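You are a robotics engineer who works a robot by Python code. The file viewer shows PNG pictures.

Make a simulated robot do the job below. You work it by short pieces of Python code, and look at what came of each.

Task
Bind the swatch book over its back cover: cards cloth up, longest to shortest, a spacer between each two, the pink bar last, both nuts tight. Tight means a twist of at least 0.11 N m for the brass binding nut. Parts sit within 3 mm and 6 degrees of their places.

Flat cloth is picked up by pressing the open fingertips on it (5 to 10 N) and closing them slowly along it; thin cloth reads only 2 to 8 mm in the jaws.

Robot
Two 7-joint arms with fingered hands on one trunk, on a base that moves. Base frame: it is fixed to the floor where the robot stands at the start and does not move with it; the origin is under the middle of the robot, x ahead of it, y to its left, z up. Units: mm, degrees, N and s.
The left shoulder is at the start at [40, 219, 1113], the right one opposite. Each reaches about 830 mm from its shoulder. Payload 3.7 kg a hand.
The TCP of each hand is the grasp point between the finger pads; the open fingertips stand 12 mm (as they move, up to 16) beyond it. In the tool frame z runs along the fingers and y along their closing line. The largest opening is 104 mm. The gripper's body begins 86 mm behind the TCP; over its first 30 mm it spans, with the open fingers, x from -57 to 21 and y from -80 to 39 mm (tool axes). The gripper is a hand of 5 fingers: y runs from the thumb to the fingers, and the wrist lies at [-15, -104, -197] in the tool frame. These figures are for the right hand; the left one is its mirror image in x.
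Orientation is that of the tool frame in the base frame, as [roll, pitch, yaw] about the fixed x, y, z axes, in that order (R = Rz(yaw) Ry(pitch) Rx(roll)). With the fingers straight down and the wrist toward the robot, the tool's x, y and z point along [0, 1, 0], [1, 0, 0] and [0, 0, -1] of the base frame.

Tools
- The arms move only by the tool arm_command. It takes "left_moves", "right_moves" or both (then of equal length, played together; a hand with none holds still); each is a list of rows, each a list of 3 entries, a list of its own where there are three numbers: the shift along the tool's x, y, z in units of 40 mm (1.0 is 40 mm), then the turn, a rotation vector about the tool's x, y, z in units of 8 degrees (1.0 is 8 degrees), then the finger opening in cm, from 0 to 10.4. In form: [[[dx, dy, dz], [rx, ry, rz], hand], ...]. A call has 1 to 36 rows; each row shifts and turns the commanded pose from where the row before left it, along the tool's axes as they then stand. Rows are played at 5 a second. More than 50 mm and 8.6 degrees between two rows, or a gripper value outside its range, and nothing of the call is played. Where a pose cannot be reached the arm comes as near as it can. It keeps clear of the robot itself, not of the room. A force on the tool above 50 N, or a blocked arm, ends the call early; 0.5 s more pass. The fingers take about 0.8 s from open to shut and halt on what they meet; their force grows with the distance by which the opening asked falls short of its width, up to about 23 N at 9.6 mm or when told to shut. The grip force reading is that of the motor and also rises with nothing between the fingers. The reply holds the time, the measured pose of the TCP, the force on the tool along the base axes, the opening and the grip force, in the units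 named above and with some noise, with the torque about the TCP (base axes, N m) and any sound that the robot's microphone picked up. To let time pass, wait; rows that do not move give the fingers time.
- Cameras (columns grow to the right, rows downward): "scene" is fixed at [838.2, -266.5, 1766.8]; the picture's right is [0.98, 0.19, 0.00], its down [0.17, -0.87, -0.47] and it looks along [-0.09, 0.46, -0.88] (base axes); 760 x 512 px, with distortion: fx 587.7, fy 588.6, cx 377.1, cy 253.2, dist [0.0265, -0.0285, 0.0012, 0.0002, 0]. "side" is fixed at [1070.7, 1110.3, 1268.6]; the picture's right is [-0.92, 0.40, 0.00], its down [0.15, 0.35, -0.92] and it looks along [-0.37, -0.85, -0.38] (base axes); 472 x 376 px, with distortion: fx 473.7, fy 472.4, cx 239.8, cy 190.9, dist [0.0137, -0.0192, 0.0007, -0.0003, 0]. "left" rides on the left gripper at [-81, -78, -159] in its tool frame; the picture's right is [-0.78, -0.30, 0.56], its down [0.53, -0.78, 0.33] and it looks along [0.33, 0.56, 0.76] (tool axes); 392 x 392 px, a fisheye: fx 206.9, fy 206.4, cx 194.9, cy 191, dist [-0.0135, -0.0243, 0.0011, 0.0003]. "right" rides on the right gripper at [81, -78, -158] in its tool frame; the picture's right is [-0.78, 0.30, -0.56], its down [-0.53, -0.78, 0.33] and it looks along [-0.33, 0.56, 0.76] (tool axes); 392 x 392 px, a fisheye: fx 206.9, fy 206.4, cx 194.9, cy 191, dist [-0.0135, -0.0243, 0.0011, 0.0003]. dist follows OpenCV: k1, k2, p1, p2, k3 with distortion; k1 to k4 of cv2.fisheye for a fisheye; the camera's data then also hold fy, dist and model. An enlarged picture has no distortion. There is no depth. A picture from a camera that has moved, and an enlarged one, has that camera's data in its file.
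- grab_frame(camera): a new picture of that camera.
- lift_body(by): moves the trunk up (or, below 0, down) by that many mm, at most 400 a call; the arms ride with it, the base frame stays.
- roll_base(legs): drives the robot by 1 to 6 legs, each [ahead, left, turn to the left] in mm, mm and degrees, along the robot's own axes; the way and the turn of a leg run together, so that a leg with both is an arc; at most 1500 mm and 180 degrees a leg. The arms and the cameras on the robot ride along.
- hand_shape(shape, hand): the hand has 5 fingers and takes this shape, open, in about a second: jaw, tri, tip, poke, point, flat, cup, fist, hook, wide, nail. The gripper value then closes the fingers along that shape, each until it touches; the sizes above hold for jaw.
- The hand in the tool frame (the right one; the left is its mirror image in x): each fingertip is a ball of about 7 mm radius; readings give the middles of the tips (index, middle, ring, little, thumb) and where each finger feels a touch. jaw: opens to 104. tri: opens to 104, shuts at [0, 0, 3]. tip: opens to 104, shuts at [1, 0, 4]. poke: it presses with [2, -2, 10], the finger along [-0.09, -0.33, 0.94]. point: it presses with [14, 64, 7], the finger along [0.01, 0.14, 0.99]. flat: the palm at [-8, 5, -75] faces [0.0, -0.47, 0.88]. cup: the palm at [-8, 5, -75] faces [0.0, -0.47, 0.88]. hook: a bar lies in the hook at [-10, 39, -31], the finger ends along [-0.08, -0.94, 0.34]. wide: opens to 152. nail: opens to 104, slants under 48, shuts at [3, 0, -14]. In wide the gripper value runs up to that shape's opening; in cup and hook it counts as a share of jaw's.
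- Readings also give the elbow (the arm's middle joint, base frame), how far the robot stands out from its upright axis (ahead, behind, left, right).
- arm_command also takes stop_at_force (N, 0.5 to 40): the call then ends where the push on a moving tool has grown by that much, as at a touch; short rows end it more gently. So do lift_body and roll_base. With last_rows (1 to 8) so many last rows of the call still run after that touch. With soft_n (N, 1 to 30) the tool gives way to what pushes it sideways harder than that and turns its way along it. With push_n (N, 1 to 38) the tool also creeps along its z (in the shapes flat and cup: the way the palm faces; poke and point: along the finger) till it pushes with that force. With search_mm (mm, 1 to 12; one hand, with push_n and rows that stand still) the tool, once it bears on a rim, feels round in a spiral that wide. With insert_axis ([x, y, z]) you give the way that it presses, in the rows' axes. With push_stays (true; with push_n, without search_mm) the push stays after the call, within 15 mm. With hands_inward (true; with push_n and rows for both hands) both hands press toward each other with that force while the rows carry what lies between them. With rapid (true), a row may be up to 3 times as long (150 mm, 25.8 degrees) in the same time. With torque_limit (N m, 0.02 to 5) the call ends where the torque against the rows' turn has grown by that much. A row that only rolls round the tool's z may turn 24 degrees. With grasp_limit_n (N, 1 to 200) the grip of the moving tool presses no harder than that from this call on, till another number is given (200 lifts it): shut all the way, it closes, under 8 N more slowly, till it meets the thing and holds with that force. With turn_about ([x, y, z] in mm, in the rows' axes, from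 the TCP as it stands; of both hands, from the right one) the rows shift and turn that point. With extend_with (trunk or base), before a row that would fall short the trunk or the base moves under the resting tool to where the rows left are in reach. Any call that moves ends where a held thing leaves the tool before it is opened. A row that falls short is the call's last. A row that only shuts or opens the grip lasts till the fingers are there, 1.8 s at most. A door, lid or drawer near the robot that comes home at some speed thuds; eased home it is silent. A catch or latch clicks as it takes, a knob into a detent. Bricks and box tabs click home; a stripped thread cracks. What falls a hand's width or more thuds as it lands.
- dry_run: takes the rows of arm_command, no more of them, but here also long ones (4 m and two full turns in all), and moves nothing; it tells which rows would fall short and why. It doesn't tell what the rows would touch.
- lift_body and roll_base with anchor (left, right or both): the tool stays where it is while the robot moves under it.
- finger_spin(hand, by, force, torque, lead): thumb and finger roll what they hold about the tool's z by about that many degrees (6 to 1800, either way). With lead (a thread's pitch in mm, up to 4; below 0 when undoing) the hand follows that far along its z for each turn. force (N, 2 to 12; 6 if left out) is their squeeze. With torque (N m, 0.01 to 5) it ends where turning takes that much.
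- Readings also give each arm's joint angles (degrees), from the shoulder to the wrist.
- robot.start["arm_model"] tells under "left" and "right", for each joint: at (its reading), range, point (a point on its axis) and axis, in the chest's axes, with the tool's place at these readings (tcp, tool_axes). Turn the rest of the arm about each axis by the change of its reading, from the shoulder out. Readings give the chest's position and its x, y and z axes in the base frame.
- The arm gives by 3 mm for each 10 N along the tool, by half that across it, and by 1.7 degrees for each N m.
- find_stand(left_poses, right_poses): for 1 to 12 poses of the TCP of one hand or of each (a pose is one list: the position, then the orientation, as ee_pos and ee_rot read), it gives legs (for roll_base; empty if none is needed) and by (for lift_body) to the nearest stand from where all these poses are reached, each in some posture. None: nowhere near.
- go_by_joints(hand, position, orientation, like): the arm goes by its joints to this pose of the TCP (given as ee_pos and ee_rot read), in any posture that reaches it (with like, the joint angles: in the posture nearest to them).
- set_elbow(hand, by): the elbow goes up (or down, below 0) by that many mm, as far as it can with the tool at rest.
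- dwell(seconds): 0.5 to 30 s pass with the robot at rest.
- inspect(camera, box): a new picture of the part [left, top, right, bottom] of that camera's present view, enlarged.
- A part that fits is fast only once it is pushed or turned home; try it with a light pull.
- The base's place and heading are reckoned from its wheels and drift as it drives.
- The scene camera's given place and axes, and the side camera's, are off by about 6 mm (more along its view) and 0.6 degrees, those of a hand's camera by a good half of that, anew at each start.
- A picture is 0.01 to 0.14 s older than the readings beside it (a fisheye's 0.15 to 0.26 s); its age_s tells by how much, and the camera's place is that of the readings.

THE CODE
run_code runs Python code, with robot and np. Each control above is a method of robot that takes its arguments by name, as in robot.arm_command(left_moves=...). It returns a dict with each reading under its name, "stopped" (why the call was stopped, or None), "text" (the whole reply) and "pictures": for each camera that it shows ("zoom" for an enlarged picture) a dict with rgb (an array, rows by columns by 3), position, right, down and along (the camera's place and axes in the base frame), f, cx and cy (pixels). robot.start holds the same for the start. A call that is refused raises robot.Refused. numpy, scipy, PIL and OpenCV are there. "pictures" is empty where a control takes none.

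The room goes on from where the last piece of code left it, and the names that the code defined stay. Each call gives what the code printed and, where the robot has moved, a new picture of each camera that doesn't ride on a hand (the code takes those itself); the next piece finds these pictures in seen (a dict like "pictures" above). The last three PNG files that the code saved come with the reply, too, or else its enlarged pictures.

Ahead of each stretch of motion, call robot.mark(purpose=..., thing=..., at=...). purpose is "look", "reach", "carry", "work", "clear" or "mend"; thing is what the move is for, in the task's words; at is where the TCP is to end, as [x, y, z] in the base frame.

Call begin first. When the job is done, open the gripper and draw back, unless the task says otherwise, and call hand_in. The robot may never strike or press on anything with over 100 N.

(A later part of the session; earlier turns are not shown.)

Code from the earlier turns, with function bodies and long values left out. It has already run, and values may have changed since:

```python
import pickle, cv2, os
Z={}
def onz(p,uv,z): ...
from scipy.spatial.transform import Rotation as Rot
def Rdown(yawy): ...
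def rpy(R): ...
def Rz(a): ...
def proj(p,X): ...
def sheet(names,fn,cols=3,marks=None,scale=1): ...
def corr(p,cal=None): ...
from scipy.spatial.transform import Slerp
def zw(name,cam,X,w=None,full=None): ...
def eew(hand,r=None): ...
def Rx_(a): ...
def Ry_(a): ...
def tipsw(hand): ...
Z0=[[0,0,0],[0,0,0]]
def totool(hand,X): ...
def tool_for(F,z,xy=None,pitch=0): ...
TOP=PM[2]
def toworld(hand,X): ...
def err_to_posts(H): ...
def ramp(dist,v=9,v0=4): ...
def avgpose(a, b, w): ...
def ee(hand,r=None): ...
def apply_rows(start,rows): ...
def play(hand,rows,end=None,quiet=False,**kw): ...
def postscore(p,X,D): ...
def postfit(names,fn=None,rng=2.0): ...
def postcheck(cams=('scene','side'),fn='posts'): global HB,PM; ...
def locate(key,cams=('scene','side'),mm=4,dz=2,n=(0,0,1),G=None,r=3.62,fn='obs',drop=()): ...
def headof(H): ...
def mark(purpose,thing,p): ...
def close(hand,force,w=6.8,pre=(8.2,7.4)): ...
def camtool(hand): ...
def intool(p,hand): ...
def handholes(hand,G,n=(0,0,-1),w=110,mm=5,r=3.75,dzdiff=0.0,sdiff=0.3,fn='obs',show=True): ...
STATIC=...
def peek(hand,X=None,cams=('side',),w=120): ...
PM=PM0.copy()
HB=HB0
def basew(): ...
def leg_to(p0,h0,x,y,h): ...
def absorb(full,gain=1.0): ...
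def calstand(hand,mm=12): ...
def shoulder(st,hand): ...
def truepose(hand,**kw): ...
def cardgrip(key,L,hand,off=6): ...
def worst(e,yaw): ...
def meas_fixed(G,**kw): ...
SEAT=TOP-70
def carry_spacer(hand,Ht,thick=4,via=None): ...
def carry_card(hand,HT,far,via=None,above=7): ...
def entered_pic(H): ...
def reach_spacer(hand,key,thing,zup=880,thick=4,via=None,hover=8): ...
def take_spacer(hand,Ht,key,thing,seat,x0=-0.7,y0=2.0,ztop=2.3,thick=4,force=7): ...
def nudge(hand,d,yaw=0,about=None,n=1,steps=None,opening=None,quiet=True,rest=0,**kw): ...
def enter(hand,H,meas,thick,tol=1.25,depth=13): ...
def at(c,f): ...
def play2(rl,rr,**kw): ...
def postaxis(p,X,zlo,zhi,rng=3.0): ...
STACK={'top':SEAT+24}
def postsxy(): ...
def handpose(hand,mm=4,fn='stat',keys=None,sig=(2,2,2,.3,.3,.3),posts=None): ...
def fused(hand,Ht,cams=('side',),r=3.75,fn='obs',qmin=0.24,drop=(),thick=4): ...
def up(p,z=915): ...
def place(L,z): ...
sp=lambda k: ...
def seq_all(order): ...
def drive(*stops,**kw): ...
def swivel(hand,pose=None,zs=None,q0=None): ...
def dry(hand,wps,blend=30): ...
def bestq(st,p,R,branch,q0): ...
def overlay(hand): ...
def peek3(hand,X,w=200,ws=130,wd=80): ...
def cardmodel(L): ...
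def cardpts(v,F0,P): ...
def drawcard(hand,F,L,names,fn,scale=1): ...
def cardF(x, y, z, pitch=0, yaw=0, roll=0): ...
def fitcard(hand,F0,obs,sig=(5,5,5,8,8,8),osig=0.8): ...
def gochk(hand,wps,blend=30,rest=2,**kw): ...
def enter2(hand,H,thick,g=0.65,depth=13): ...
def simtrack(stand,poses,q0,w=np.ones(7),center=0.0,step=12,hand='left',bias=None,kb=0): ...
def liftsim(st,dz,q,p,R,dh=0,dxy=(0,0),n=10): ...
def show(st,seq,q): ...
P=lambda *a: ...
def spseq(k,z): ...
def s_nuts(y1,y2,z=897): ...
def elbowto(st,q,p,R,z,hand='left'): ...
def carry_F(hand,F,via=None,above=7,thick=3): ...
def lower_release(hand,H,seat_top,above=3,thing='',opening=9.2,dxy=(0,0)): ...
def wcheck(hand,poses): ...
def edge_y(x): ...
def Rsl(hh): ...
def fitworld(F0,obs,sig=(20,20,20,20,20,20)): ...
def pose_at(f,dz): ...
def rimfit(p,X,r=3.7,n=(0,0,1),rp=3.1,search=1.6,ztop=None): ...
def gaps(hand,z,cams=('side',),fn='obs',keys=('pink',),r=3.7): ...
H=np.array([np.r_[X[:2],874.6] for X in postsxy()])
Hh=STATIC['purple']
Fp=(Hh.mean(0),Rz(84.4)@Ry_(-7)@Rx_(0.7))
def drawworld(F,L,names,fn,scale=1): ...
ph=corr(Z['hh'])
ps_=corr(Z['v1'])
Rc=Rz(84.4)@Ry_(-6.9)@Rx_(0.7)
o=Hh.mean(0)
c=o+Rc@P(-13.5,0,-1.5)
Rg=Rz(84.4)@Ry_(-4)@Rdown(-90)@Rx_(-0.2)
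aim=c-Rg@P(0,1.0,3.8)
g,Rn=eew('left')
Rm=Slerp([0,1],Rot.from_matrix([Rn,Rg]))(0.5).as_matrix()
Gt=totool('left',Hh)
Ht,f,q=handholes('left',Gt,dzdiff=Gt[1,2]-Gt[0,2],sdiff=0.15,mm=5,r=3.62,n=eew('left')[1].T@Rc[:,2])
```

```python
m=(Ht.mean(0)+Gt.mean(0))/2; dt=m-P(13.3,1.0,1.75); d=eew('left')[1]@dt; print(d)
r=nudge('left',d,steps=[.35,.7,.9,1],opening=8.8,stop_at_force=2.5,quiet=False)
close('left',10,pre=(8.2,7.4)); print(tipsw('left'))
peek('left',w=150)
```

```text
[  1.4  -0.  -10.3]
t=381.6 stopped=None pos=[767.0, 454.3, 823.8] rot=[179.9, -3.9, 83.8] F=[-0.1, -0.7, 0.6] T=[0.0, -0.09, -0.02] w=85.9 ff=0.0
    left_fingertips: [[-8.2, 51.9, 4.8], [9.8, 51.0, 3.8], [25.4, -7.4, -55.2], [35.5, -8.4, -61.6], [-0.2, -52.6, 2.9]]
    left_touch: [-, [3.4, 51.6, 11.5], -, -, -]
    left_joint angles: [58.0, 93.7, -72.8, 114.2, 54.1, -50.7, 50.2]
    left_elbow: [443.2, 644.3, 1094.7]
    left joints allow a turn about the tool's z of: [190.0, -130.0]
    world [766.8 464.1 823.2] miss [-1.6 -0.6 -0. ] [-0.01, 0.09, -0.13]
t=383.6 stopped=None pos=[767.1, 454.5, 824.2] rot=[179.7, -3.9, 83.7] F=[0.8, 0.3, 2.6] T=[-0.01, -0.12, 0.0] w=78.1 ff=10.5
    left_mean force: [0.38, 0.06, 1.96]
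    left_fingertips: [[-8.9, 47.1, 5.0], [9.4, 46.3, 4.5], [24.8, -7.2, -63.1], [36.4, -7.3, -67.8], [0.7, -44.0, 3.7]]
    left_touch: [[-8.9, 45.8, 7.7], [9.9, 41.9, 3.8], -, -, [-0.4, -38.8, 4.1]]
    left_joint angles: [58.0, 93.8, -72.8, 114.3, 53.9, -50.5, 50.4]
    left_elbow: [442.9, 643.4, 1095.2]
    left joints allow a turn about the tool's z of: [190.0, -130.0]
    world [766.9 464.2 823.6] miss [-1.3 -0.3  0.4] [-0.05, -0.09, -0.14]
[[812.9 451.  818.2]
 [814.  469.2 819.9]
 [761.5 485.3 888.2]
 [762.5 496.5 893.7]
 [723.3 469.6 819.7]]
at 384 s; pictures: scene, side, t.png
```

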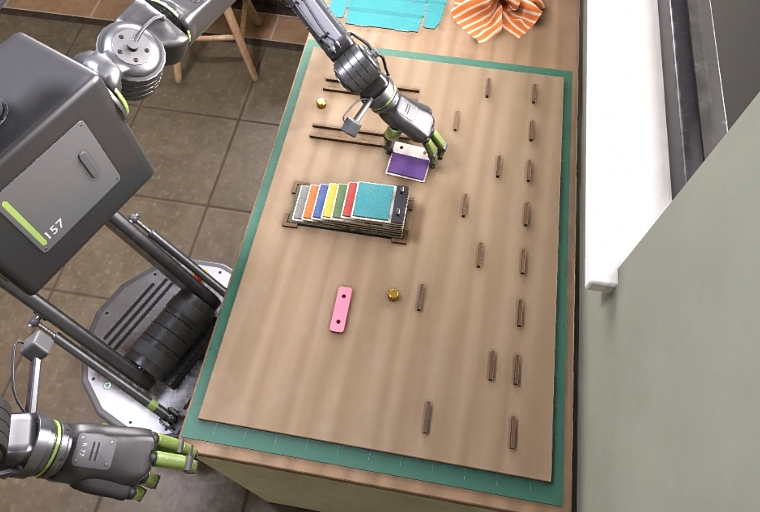

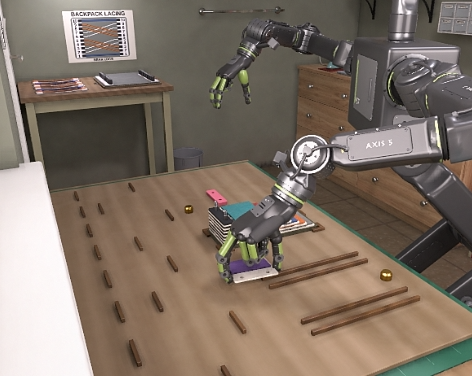

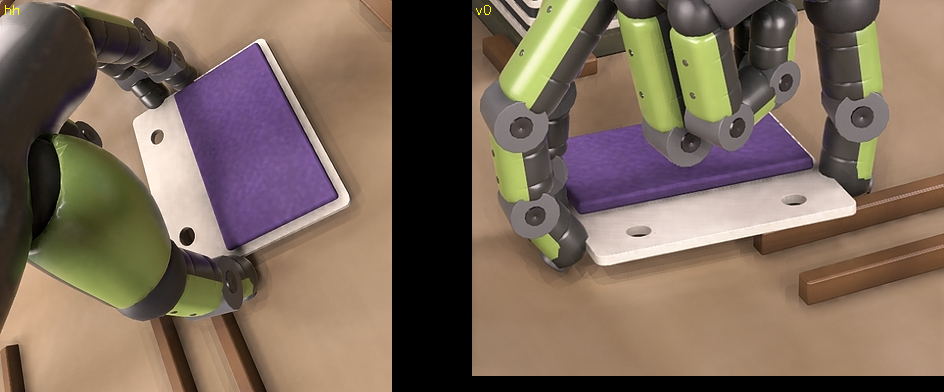

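```python
mark('carry','purple card',P(PM[0]-13.5,PM[1],SEAT+54)); STATIC.pop('purple')
nudge('left',[0,0,24],steps=[.05,.15,.35,.65,1],quiet=False,rest=2)
Ht,f,q=handholes('left',[[13.3,-23,1.8],[13.3,25,1.8]],mm=4,r=3.62,sdiff=0.5)
def cardmodel(L):
    x0=-(L-11.0); c0=x0+3; c1=-14.5
    return {'end':([x0,-34,0],[x0,34,0]),'cend':([c0,-30,3],[c0,30,3]),'s+':([x0+6,40,0],[6,40,0]),'s-':([x0+6,-40,0],[6,-40,0]),'hend':([11,-34,0],[11,34,0]),'cfront':([c1,-30,3],[c1,30,3])}
F=cardF(*Ht.mean(0),-3)
zw('v0','scene',toworld('left',[[-15,0,0]])[0]); zw('v1','side',toworld('left',[[-15,0,0]])[0],w=79); zw('hh','left',toworld('left',[[-15,0,0]])[0],w=130)
drawcard('left',F,77,['v0','v1'],'t'); drawcard('left',F,77,['hh'],'t1',scale=2)
```

```text
t=385.1 stopped=None pos=[767.2, 454.5, 847.5] rot=[179.9, -4.0, 83.8] F=[0.9, -0.1, 0.2] T=[-0.03, -0.01, 0.0] w=76.7 ff=10.2
    left_mean force: [0.15, -0.07, -0.21]
    left_fingertips: [[-8.0, 46.2, 3.5], [9.4, 46.3, 4.5], [25.1, -4.5, -64.7], [37.3, -4.6, -69.3], [0.7, -44.0, 3.7]]
    left_touch: [[-7.5, 41.3, 3.6], [8.8, 41.4, 4.0], -, -, [0.3, -38.2, 3.4]]
    left_joint angles: [59.6, 94.8, -70.1, 115.3, 57.8, -54.0, 47.5]
    left_elbow: [436.3, 646.1, 1097.8]
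    left joints allow a turn about the tool's z of: [190.0, -140.0]
    world [766.1 463.6 846.8] miss [-1.9 -0.9 -0.4] [0.05, 0.07, -0.05]
hand cam holes (tool) [[14.47, -21.93, 2.78], [14.45, 26.07, 2.78]] sd [0.7, 0.4, 1.16, 0.44, 0.41, 0.74]
at 385 s; pictures: scene, side, obs.png, t.png, t1.png
```

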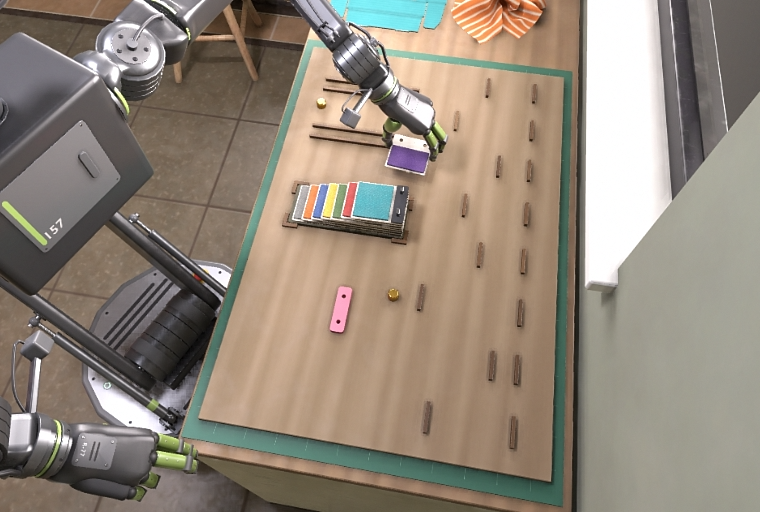

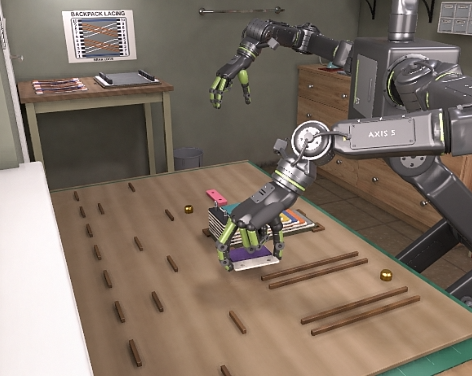

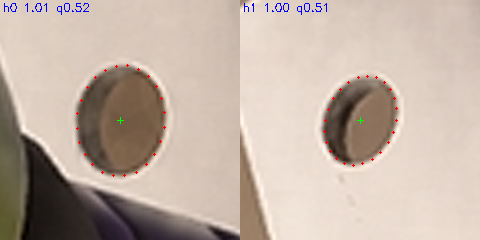

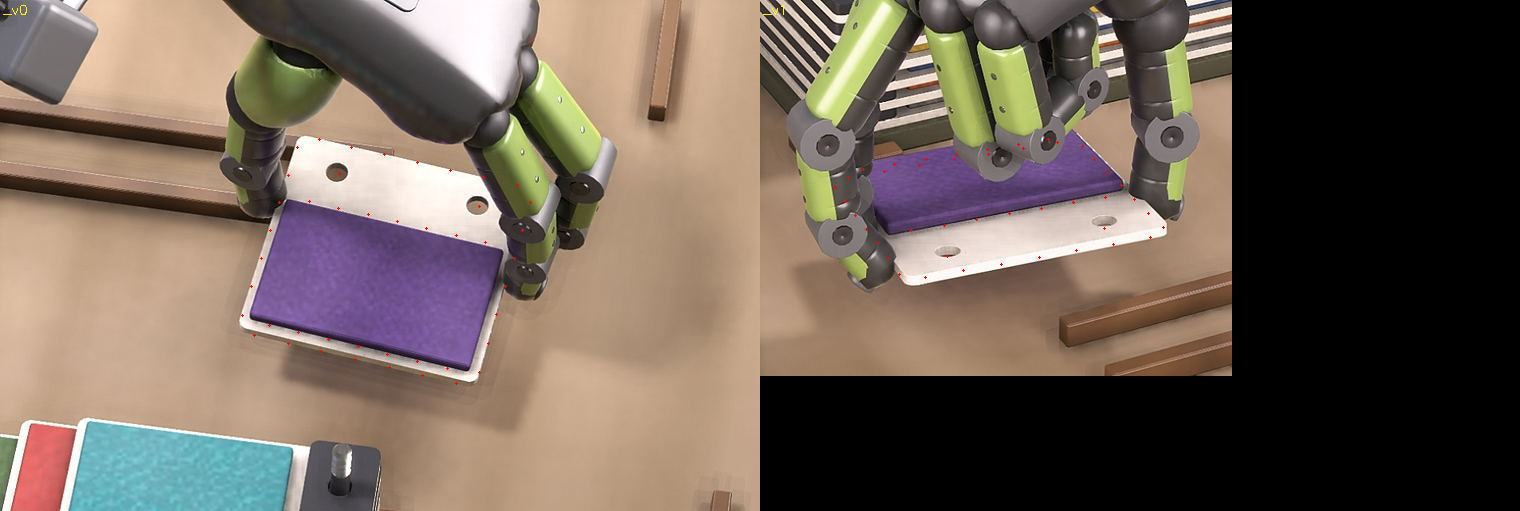

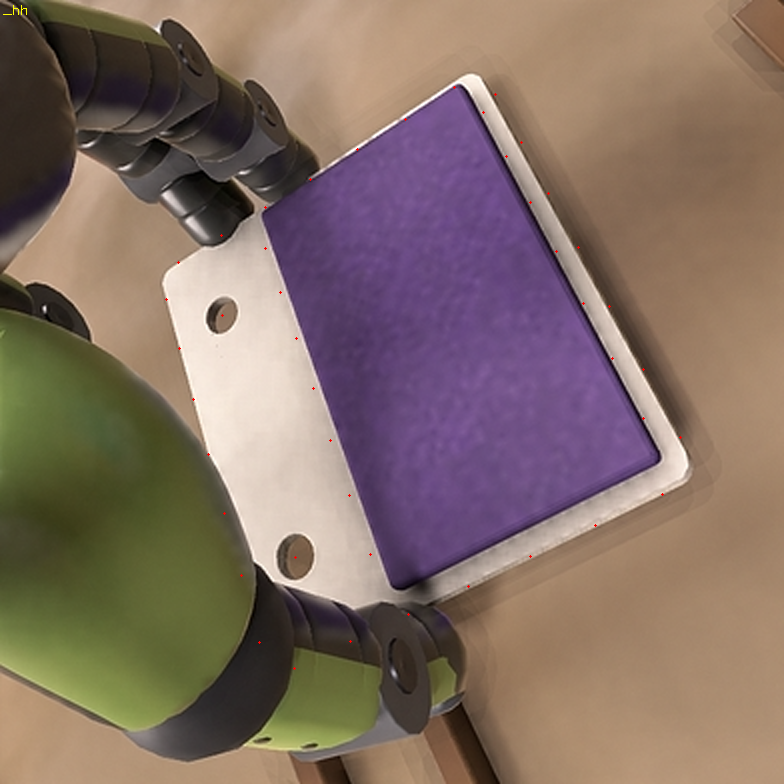

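```python
x0=-65.3
obs=[('v0',[0,24,0],(337,172.5)),('v0',[0,-24,0],(477.5,205)),('v1',[0,-24,0],(187.5,251)),('v1',[0,24,0],(344,220.5)),('hh',[0,-24,0],(110.8,157.5)),('hh',[0,24,0],(147.5,278)),('hh',[x0,-40,0],(237.3,34.3)),('hh',[x0,40,0],(348.3,237.8)),('v0',[x0,40,0],(237.5,325.5)),('v0',[x0,-40,0],(475,379.5))]
F=fitcard('left',F,obs); HT=cardpts(np.zeros(6),F,[[0,-24,0],[0,24,0]])
g,Rn=eew('left'); pT,RT=tool_for(F,TOP+8)
Rm=Slerp([0,1],Rot.from_matrix([Rn,RT]))(0.15).as_matrix()
carry_F('left',F,above=8,via=[(P(765,440,918),Rm,None,22)])
Ht=HT[::-1]
H=fused('left',Ht,cams=('side',),r=3.62,thick=3); err_to_posts(H)
```

```text
res [-0.1, -0.8, -0.0, -0.9, -0.2, -0.5, -0.2, 1.1, -0.1, 0.6, 0.3, 1.2, -0.1, -1.2, -0.2, -0.9, -0.9, -0.6, 0.3, 2.0] offset [-0.2  0.4 -0.8]
origin [14.   1.3  2. ] rot (tool axes) [ 0.4  1.4 -0.4]
[755.8 318.8 899.8] [179.6   1.4   0.7]
wrist dist 362..462 ik err 0.0 margin 29 elbow z min 1055 q end [ 68.  71. -61.  91. 113. -76. -52.]
t=389.8 stopped=None pos=[756.7, 308.6, 899.2] rot=[179.6, 1.4, 0.4] F=[0.6, -0.2, -0.3] T=[0.0, 0.0, -0.04] w=76.5 ff=10.2
    left_mean force: [0.13, -0.05, -0.15]
    left_fingertips: [[-8.0, 46.2, 3.5], [9.4, 46.3, 4.5], [25.0, -3.6, -66.2], [36.4, -5.1, -71.8], [0.7, -44.0, 3.7]]
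    left_touch: [[-8.1, 40.4, 3.9], [8.9, 41.1, 3.6], -, -, [-0.3, -39.5, 2.9]]
    left_joint angles: [67.9, 71.4, -60.4, 91.5, 112.9, -75.6, -51.2]
    left_elbow: [539.4, 584.9, 1056.8]
    left joints allow a turn about the tool's z of: [130.0, -210.0]
    world [756.5 318.5 899.2] miss [ 0.7 -0.3 -0.6] [-0.01, 0.09, 0.13]
  post 0 offset 3.00 q 0.13
  post 1 offset 3.00 q 0.12
hand pose fix [-0.1, -0.06, 0.01, -0.01, 0.01, 0.06] n 2 0 ['pink'] rms 0.05
hand camera alone [[769.9, 340.82, 896.6], [770.61, 292.82, 896.61]] [('hh', 0), ('hh', 1), ('v0', 0), ('v0', 1)]
holes [[769.43, 341.07, 897.4], [770.38, 293.07, 896.92]] n 4 res px [0.1, -0.0, 0.2, 0.1, -0.1, -0.0, -0.1, -0.1] sd [0.07, 0.07, 0.1, 0.08, 0.09, 0.1]
holes minus posts: dx 0.14 dy -0.56 dz 7.61 yaw -0.00, height diff -0.48
at 390 s; pictures: scene, side, stat.png, obs.png, t.png
```

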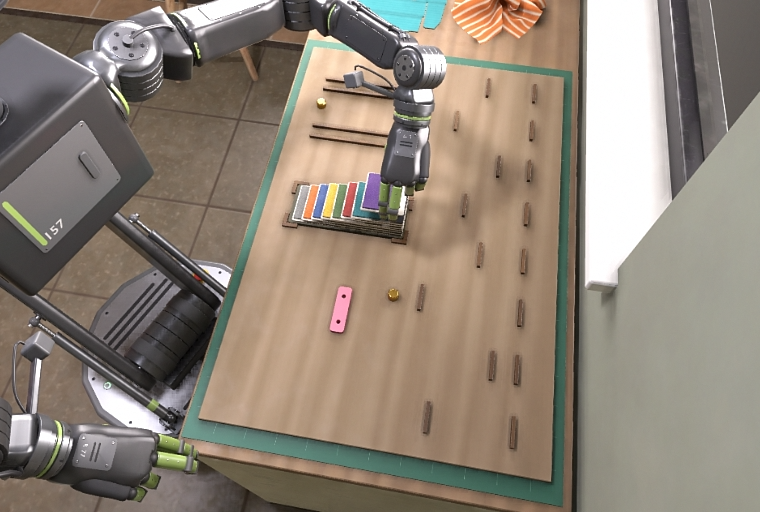

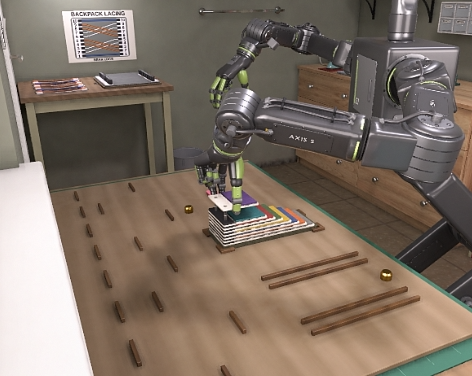

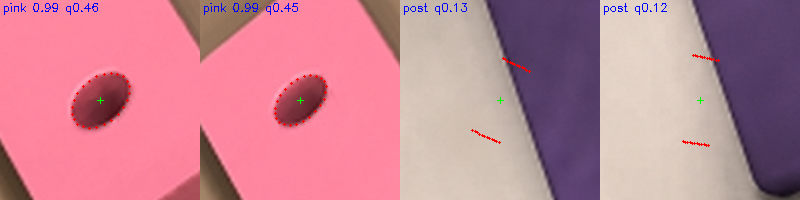

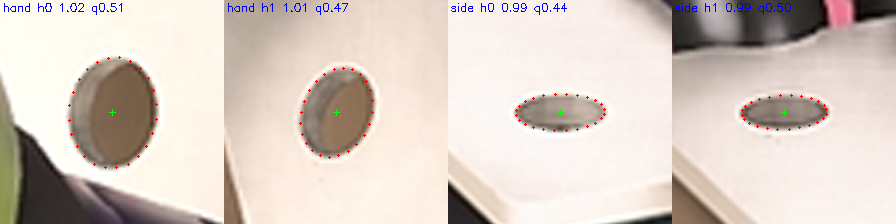

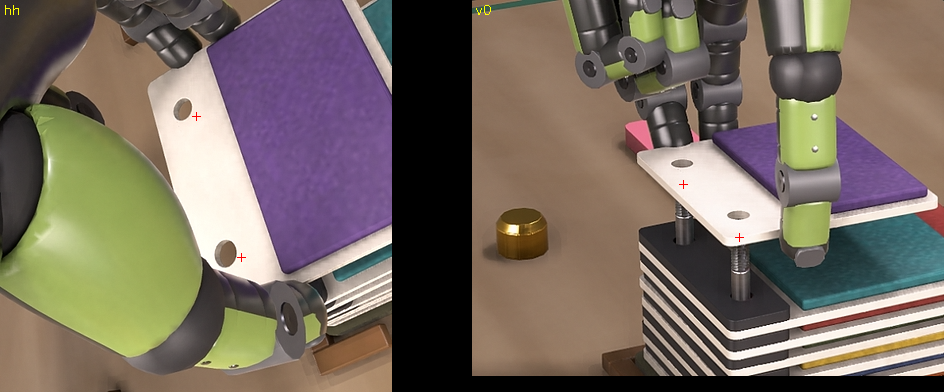

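```python
r,H=enter2('left',H,3,g=0.1,depth=15); peek('left')
```

```text
holes minus posts: dx 0.14 dy -0.56 dz 7.61 yaw -0.00, height diff -0.48
t=391.6 stopped=None pos=[756.7, 309.1, 878.2] rot=[179.6, 1.6, 0.5] F=[-0.5, -0.5, -0.4] T=[0.0, -0.05, 0.03] w=76.5 ff=9.4
    left_fingertips: [[-8.0, 46.2, 3.5], [9.4, 46.3, 4.5], [25.0, -3.6, -66.2], [36.4, -5.1, -71.8], [0.7, -44.0, 3.7]]
    left_touch: [[-7.8, 41.0, 4.2], [8.4, 40.8, 3.6], -, -, [0.3, -38.8, 2.7]]
    left_joint angles: [65.5, 71.4, -60.9, 91.4, 112.6, -73.2, -52.8]
    left_elbow: [537.6, 585.2, 1047.1]
    left joints allow a turn about the tool's z of: [130.0, -200.0]
    world [756.6 319.1 878.9] miss [ 0.7  0.3 -1.3] [0.0, 0.09, 0.22]
at 392 s; pictures: scene, side, t.png
```

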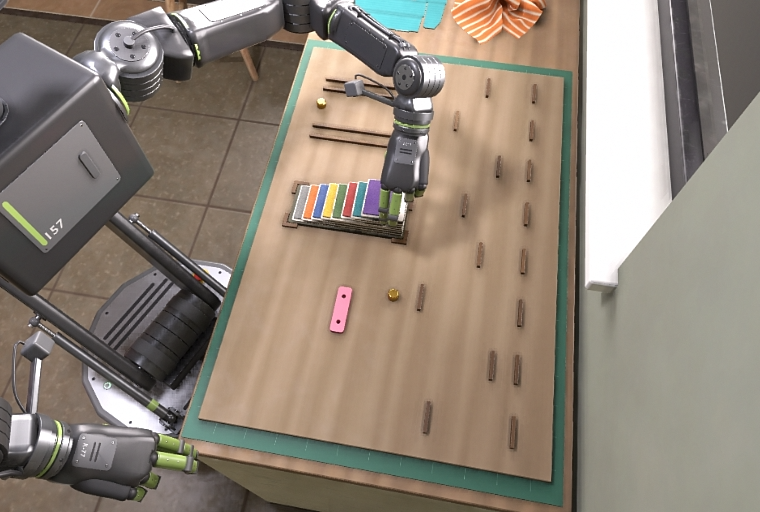

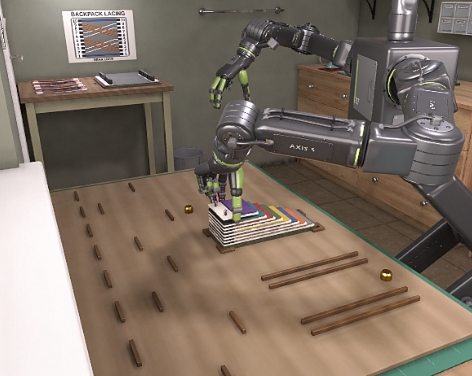

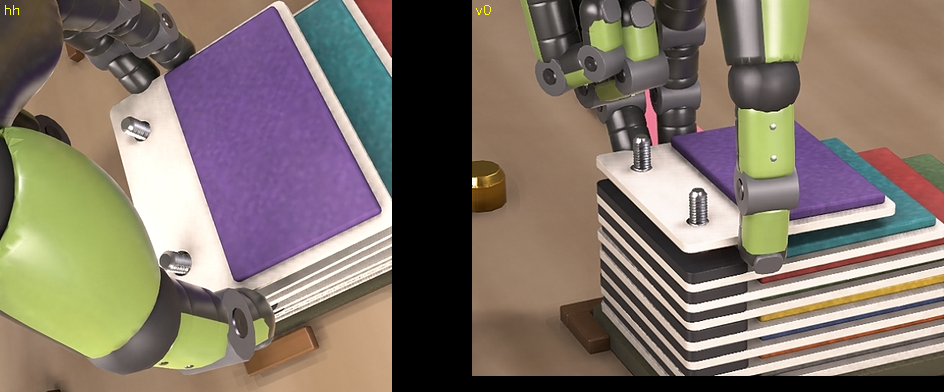

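```python
lower_release('left',H-[0,0,0.8],SEAT+52,above=2.5,thing='purple card'); STACK['top']=SEAT+52
Hp=STATIC['pink']; c=Hp.mean(0); Rg=Rdown(headof(Hp[::-1])-90)@Rx_(-0.4); print(rpy(Rg)); aim=np.r_[c[:2],823.3]-Rg[:,1]*1.0
assert abs(rpy(Rg)[2])<5
mark('reach','pink bar',aim); g,Rn=eew('left')
gochk('left',[(g+[-2,-3,30],Rn,9.4,18),(P(728,205,903),Rg,9.6,28),(aim+[3,10,38],Rg,9.6,25),(aim+[0,0,9],Rg,9.6,10)],blend=22)
Gt=totool('left',Hp); Ht,f,q=handholes('left',Gt,dzdiff=Gt[1,2]-Gt[0,2],sdiff=0.15,mm=5,r=3.62); print('by readings',Gt.round(2).tolist())
postcheck(fn=None); print(PM,HB)
zw('v0','side',[740,318,SEAT+50],w=90); zw('v1','side',aim); zw('hh','left',aim,w=130); sheet(['v0','v1','hh'],'t')
```

```text
t=392.2 stopped=None pos=[756.7, 309.1, 876.7] rot=[179.6, 1.6, 0.3] F=[-1.5, -1.0, 0.4] T=[-0.02, -0.01, -0.03] w=76.5 ff=10.2
    left_fingertips: [[-8.0, 46.2, 3.5], [9.4, 46.3, 4.5], [25.0, -3.6, -66.2], [36.4, -5.1, -71.8], [0.7, -44.0, 3.7]]
    left_touch: [[-7.6, 41.3, 3.7], [8.2, 40.5, 3.8], -, -, [0.6, -39.9, 3.4]]
    left_joint angles: [65.2, 71.2, -61.0, 91.1, 112.5, -73.0, -53.1]
    left_elbow: [535.4, 584.7, 1045.2]
    left joints allow a turn about the tool's z of: [130.0, -200.0]
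    world [757.5 318.9 876.4] miss [ 1.4  0.1 -0.8] [0.02, 0.15, 0.05]
[179.6   0.    1.1]
wrist dist 414..456 ik err 0.0 margin 39 elbow z min 1008 q end [ 66.  49. -70. 101.  88. -60. -22.]
t=397.3 stopped=None pos=[700.3, 109.0, 832.2] rot=[179.8, 0.1, 0.5] F=[0.6, 0.7, -0.4] T=[0.02, 0.0, -0.02] w=97.3 ff=0.0
    left_mean force: [0.29, 0.12, 0.22]
    left_fingertips: [[-8.5, 54.9, 3.7], [9.0, 54.2, 4.0], [24.8, -7.0, -56.4], [36.2, -8.1, -61.8], [-0.1, -56.0, 3.2]]
    left_joint angles: [66.8, 48.7, -69.7, 101.3, 88.6, -60.0, -21.5]
    left_elbow: [598.6, 484.8, 1008.9]
    left joints allow a turn about the tool's z of: [160.0, -170.0]
    world [703.9 118.1 832. ] miss [ 1.1  0.1 -0.3] [0.17, 0.05, -0.12]
hand cam holes (tool) [[-0.89, -23.93, 13.17], [-0.85, 24.07, 13.35]] sd [0.31, 0.23, 0.61, 0.26, 0.25, 0.55]
by readings [[-1.18, -22.92, 11.99], [-1.08, 25.07, 12.17]]
posts moved [[1.0, -0.7], [1.0, -0.8]]
[769.9 317.7 889.6] 1.1448738010834205
at 397 s; pictures: scene, side, t1.png, obs.png, t.png
```

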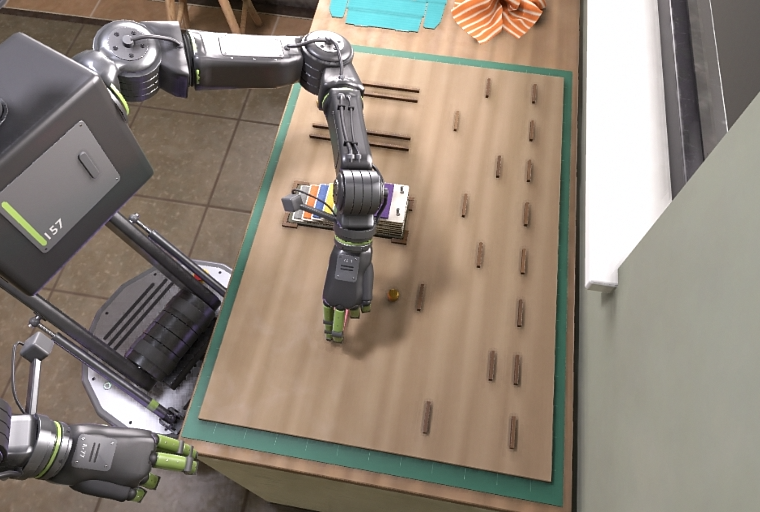

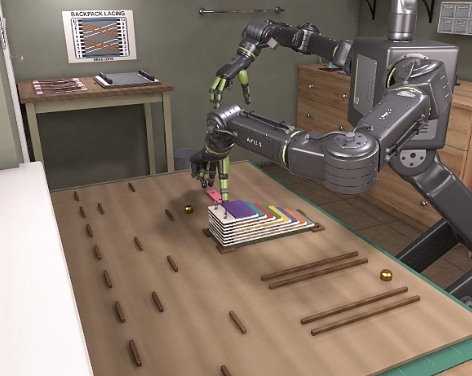

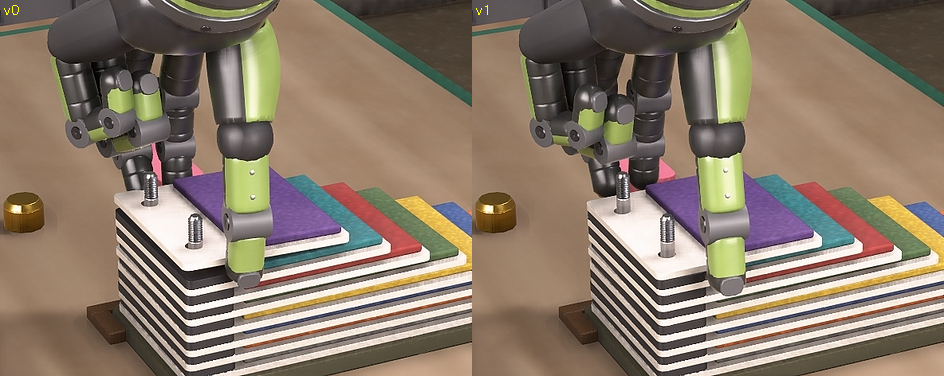

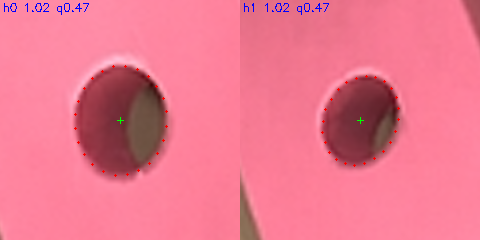

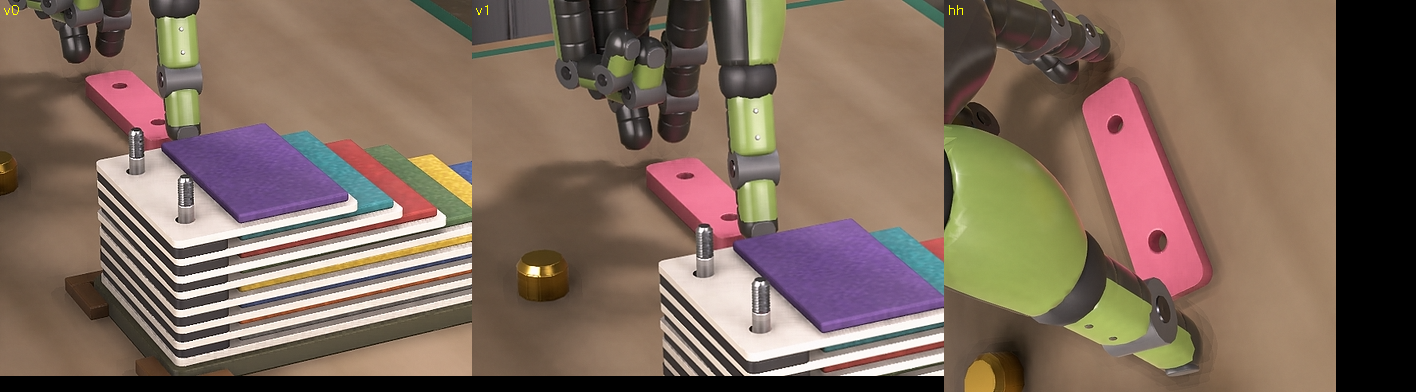

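```python
m=(Ht.mean(0)+Gt.mean(0))/2; dt=m-P(0.3,1.0,2.6); d=eew('left')[1]@dt; print(d)
r=nudge('left',d,steps=[.35,.7,.9,1],opening=9.3,stop_at_force=2,quiet=False)
close('left',9,w=7.4,pre=(8.7,8.0)); print(tipsw('left'))
peek('left',w=130)
```

```text
[ -1.3   0.4 -10.1]
t=398.7 stopped=stopped in row 4 (left hand): the force on the tool changed by as much as was asked; the commanded pose now lies on the row's line, as far along as the tool got pos=[700.2, 107.5, 824.6] rot=[179.8, 0.1, 0.5] F=[-0.1, -0.1, 0.4] T=[0.01, 0.0, 0.01] w=96.1 ff=0.1
    left_fingertips: [[-9.7, 50.8, 5.1], [9.1, 53.6, 4.2], [24.8, -7.0, -56.4], [36.2, -8.1, -61.8], [-0.3, -54.7, 3.2]]
    left_joint angles: [65.9, 48.6, -70.0, 101.5, 87.8, -59.2, -21.4]
    left_elbow: [599.3, 485.4, 1008.7]
    left joints allow a turn about the tool's z of: [160.0, -170.0]
    stopped in row 4 (left hand): the force on the tool changed by as much as was asked; the commanded pose now lies on the row's line, as far along as the tool got
    world [702.1 116.8 824.7] miss [ 0.5 -1.6  2.5] [0.12, 0.05, -0.1]
t=400.8 stopped=None pos=[700.3, 107.4, 824.9] rot=[179.5, 0.1, 0.5] F=[-0.7, 0.2, 0.0] T=[-0.03, -0.03, 0.0] w=80.2 ff=5.3
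    left_mean force: [-0.03, -0.03, 0.6]
    left_fingertips: [[-8.6, 48.2, 4.1], [9.3, 48.4, 4.2], [25.0, -6.4, -63.3], [35.4, -6.9, -67.9], [-0.2, -46.3, 2.7]]
    left_touch: [[-7.9, 41.6, 6.2], [8.1, 43.8, 5.7], -, -, [0.4, -41.7, 6.4]]
    left_joint angles: [65.9, 48.6, -70.0, 101.5, 87.8, -59.2, -21.5]
    left_elbow: [599.3, 485.4, 1008.7]
    left joints allow a turn about the tool's z of: [160.0, -170.0]
    world [702.2 116.7 824.9] miss [ 0.1 -0.1  0.3] [-0.17, -0.02, -0.0]
[[694.4  68.3 821.2]
 [712.3  68.4 821.1]
 [727.1 124.  888.2]
 [737.5 124.7 892.8]
 [701.2 162.9 821.9]]
at 401 s; pictures: scene, side, t.png
```

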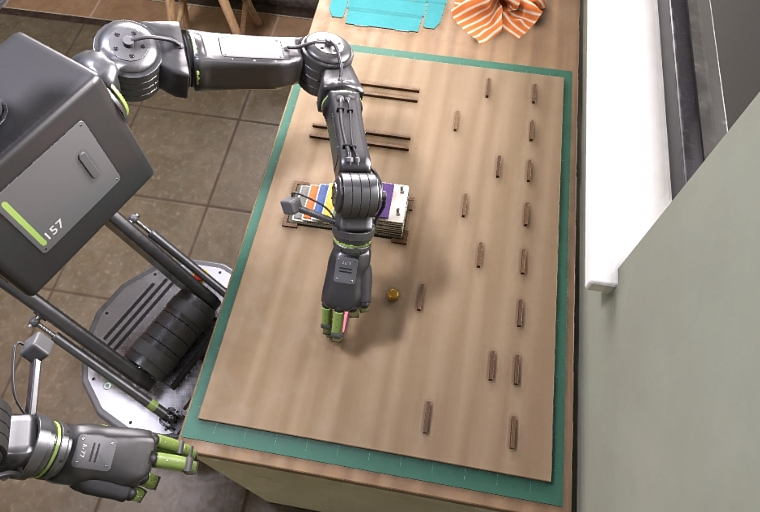

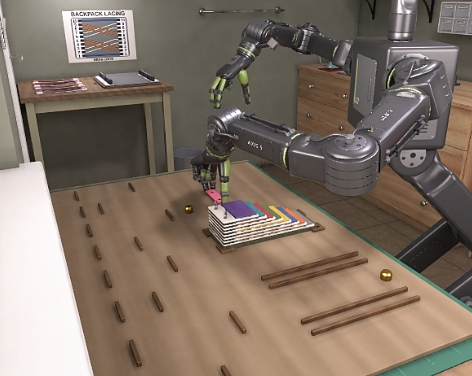

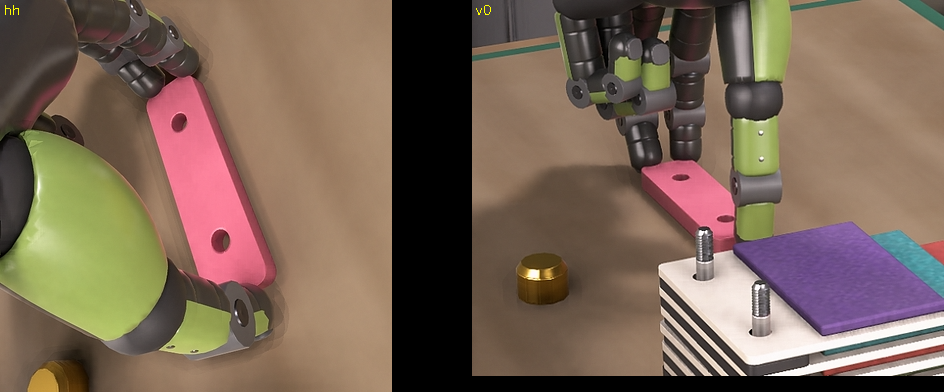

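```python
mark('mend','pink bar',aim)
r=play('left',[[[0,0,0],[-0.06,0,0],9.1]]+[Z0+[9.1]]*3,push_n=3,quiet=False)
print(tipsw('left'))
```

```text
t=402.3 stopped=None pos=[700.2, 107.6, 826.2] rot=[179.2, 0.1, 0.5] F=[-0.8, -0.3, -0.2] T=[-0.01, 0.01, 0.0] w=90.9 ff=0.1
    left_mean force: [0.03, 0.06, 0.15]
    left_fingertips: [[-8.6, 53.1, 4.4], [9.1, 53.0, 3.8], [24.6, -5.6, -59.2], [36.9, -6.9, -63.3], [0.0, -53.3, 3.3]]
    left_joint angles: [65.7, 48.8, -69.8, 101.5, 88.0, -58.8, -21.8]
    left_elbow: [598.5, 485.1, 1004.8]
    left joints allow a turn about the tool's z of: [160.0, -170.0]
    world [701.9 116.7 826. ] miss [-0.2 -0.   1.2] [0.07, -0.02, -0.04]
[[694.2  63.4 822.3]
 [711.9  63.8 822.9]
 [726.4 123.4 885.1]
 [738.7 125.  889.2]
 [701.  169.9 822. ]]
at 402 s; pictures: scene, side
```

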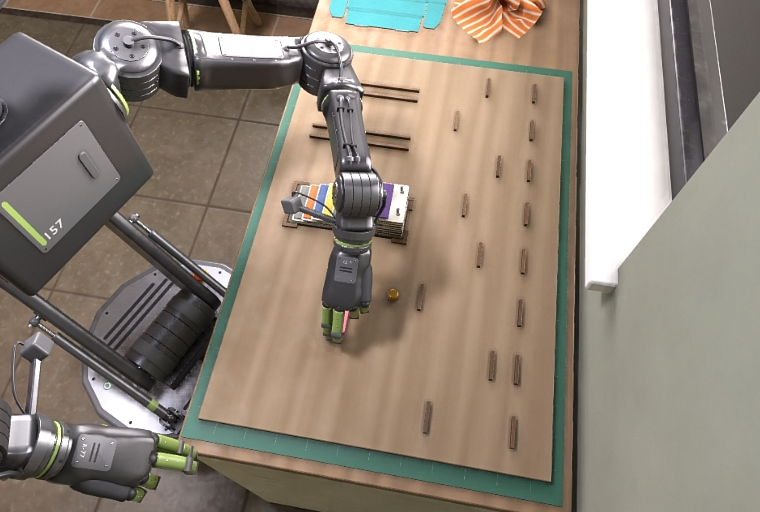

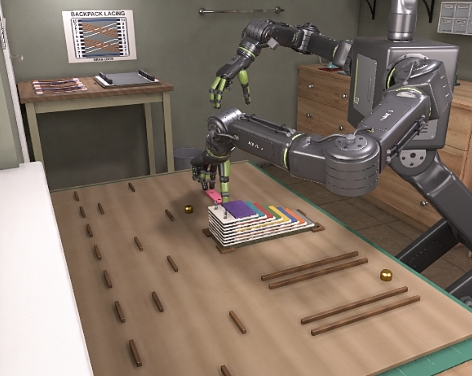

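```python
r=nudge('left',[0,0.3,-3.4],steps=[.6,1],rest=2,quiet=False); print(tipsw('left'))
```

```text
t=403.8 stopped=None pos=[699.0, 107.9, 822.0] rot=[179.1, 0.0, 0.5] F=[0.2, -0.1, 3.2] T=[-0.05, -0.06, 0.0] w=90.6 ff=0.0
    left_mean force: [-0.04, 0.06, 1.72]
    left_fingertips: [[-8.6, 53.1, 4.4], [9.1, 53.0, 3.8], [24.6, -7.5, -55.0], [38.0, -8.4, -62.0], [-0.1, -53.7, 3.5]]
    left_touch: [-, [11.1, 54.6, 12.1], -, -, [0.1, -54.3, 10.6]]
    left_joint angles: [65.2, 48.9, -69.8, 101.5, 87.8, -58.3, -22.1]
    left_elbow: [597.8, 487.8, 1003.8]
    left joints allow a turn about the tool's z of: [160.0, -170.0]
    world [701.  117.5 821.4] miss [-1.   0.5 -1.2] [-0.13, -0.07, 0.08]
[[693.3  64.2 817.8]
 [711.   64.6 818.4]
 [725.4 126.3 876.3]
 [738.8 127.5 883.3]
 [699.9 171.1 817.1]]
at 404 s; pictures: scene, side
```

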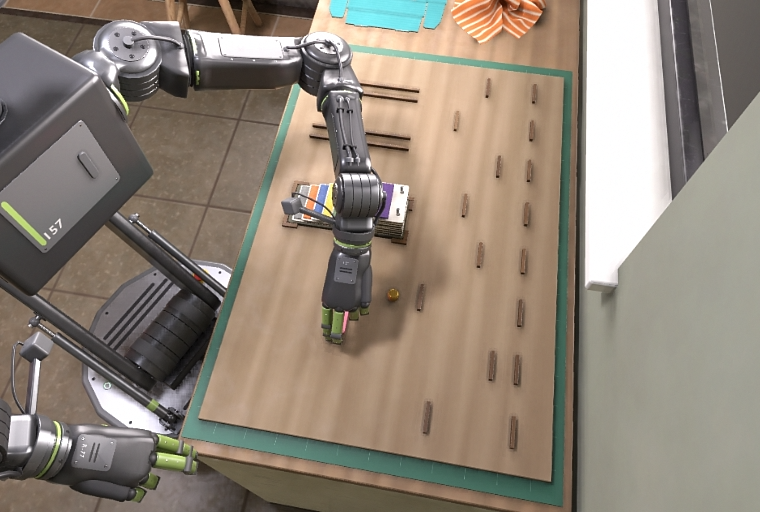

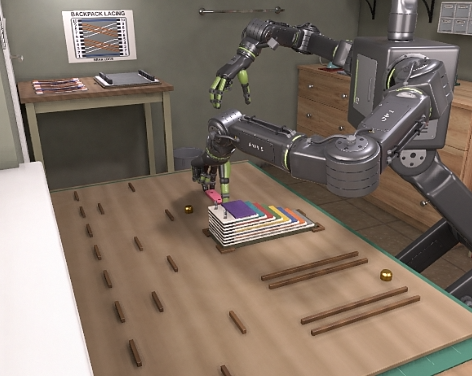

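```python
close('left',8,w=7.4,pre=(8.6,8.0)); print(tipsw('left'))
peek('left',w=130)
```

```text
t=406.4 stopped=None pos=[699.5, 108.5, 823.3] rot=[179.4, -0.1, 0.6] F=[-0.8, -0.1, 5.1] T=[0.07, -0.03, -0.01] w=81.9 ff=7.8
    left_mean force: [-0.44, 1.01, 4.93]
    left_fingertips: [[-8.6, 45.5, 3.6], [9.3, 47.5, 3.7], [24.8, -4.6, -64.9], [37.2, -4.7, -69.7], [-0.9, -48.0, 2.6]]
    left_touch: [[-7.2, 40.3, 5.0], [9.5, 45.1, 8.0], -, -, [-1.4, -46.0, 5.4]]
    left_joint angles: [65.4, 48.8, -69.9, 101.4, 87.8, -58.7, -22.0]
    left_elbow: [597.8, 487.8, 1003.8]
    left joints allow a turn about the tool's z of: [160.0, -170.0]
    world [702.2 117.6 823.1] miss [0.7 0.3 1.1] [0.21, -0.07, 0.04]
[[694.4  71.9 819.9]
 [712.3  70.2 819.9]
 [726.8 123.3 887.9]
 [739.2 123.7 892.7]
 [700.4 165.5 819.9]]
at 406 s; pictures: scene, side, t.png
```

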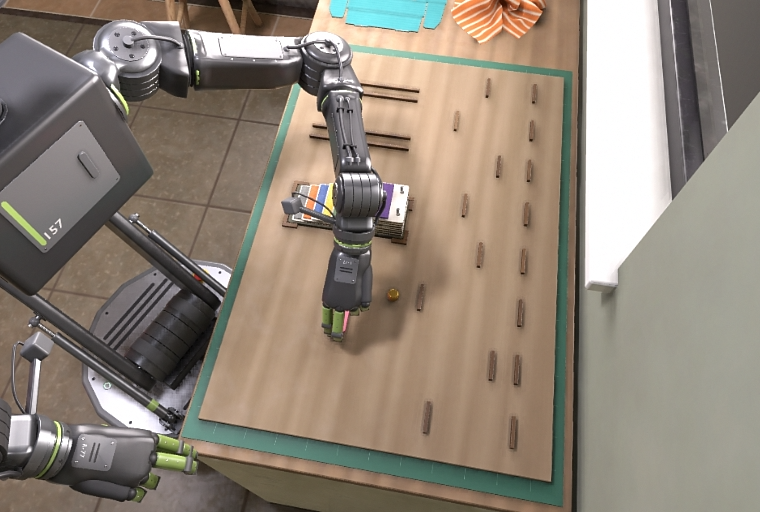

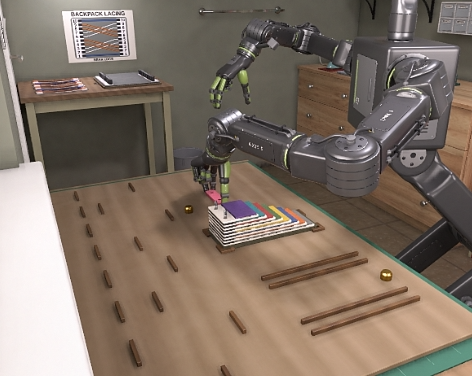

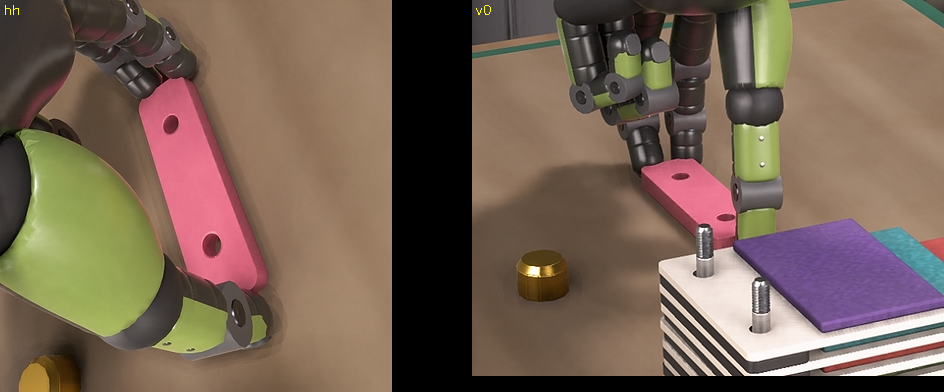

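```python
mark('carry','pink bar',P(PM[0],PM[1],SEAT+63)); STATIC.pop('pink')
nudge('left',[0,0,24],steps=[.05,.13,.3,.6,1],quiet=False,rest=2)
Ht,f,q=handholes('left',[[0.5,-23.5,3.2],[0.5,24.5,3.2]],mm=4,r=3.62,sdiff=0.5); peek('left',w=130)
```

```text
t=408.1 stopped=None pos=[699.1, 109.2, 845.0] rot=[179.2, 0.1, 0.5] F=[0.0, -0.2, -0.3] T=[-0.01, 0.0, 0.0] w=81.6 ff=8.2
    left_mean force: [0.07, 0.38, -0.38]
    left_fingertips: [[-8.6, 45.5, 3.6], [9.3, 47.5, 3.7], [24.6, -4.8, -65.6], [37.2, -4.7, -69.7], [-1.1, -48.3, 3.4]]
    left_touch: [[-5.3, 41.2, 4.6], [8.7, 42.4, 4.6], -, -, [-0.3, -41.9, 2.6]]
    left_joint angles: [67.3, 49.2, -68.6, 102.5, 89.1, -61.0, -20.7]
    left_elbow: [600.2, 486.7, 1010.5]
    left joints allow a turn about the tool's z of: [160.0, -170.0]
    world [700.9 118.3 845.3] miss [-0.7  1.  -1. ] [-0.06, 0.07, 0.0]
hand cam holes (tool) [[3.75, -22.81, 5.05], [4.01, 25.18, 5.05]] sd [0.61, 0.39, 1.15, 0.38, 0.4, 0.73]
at 408 s; pictures: scene, side, obs.png, t.png
```

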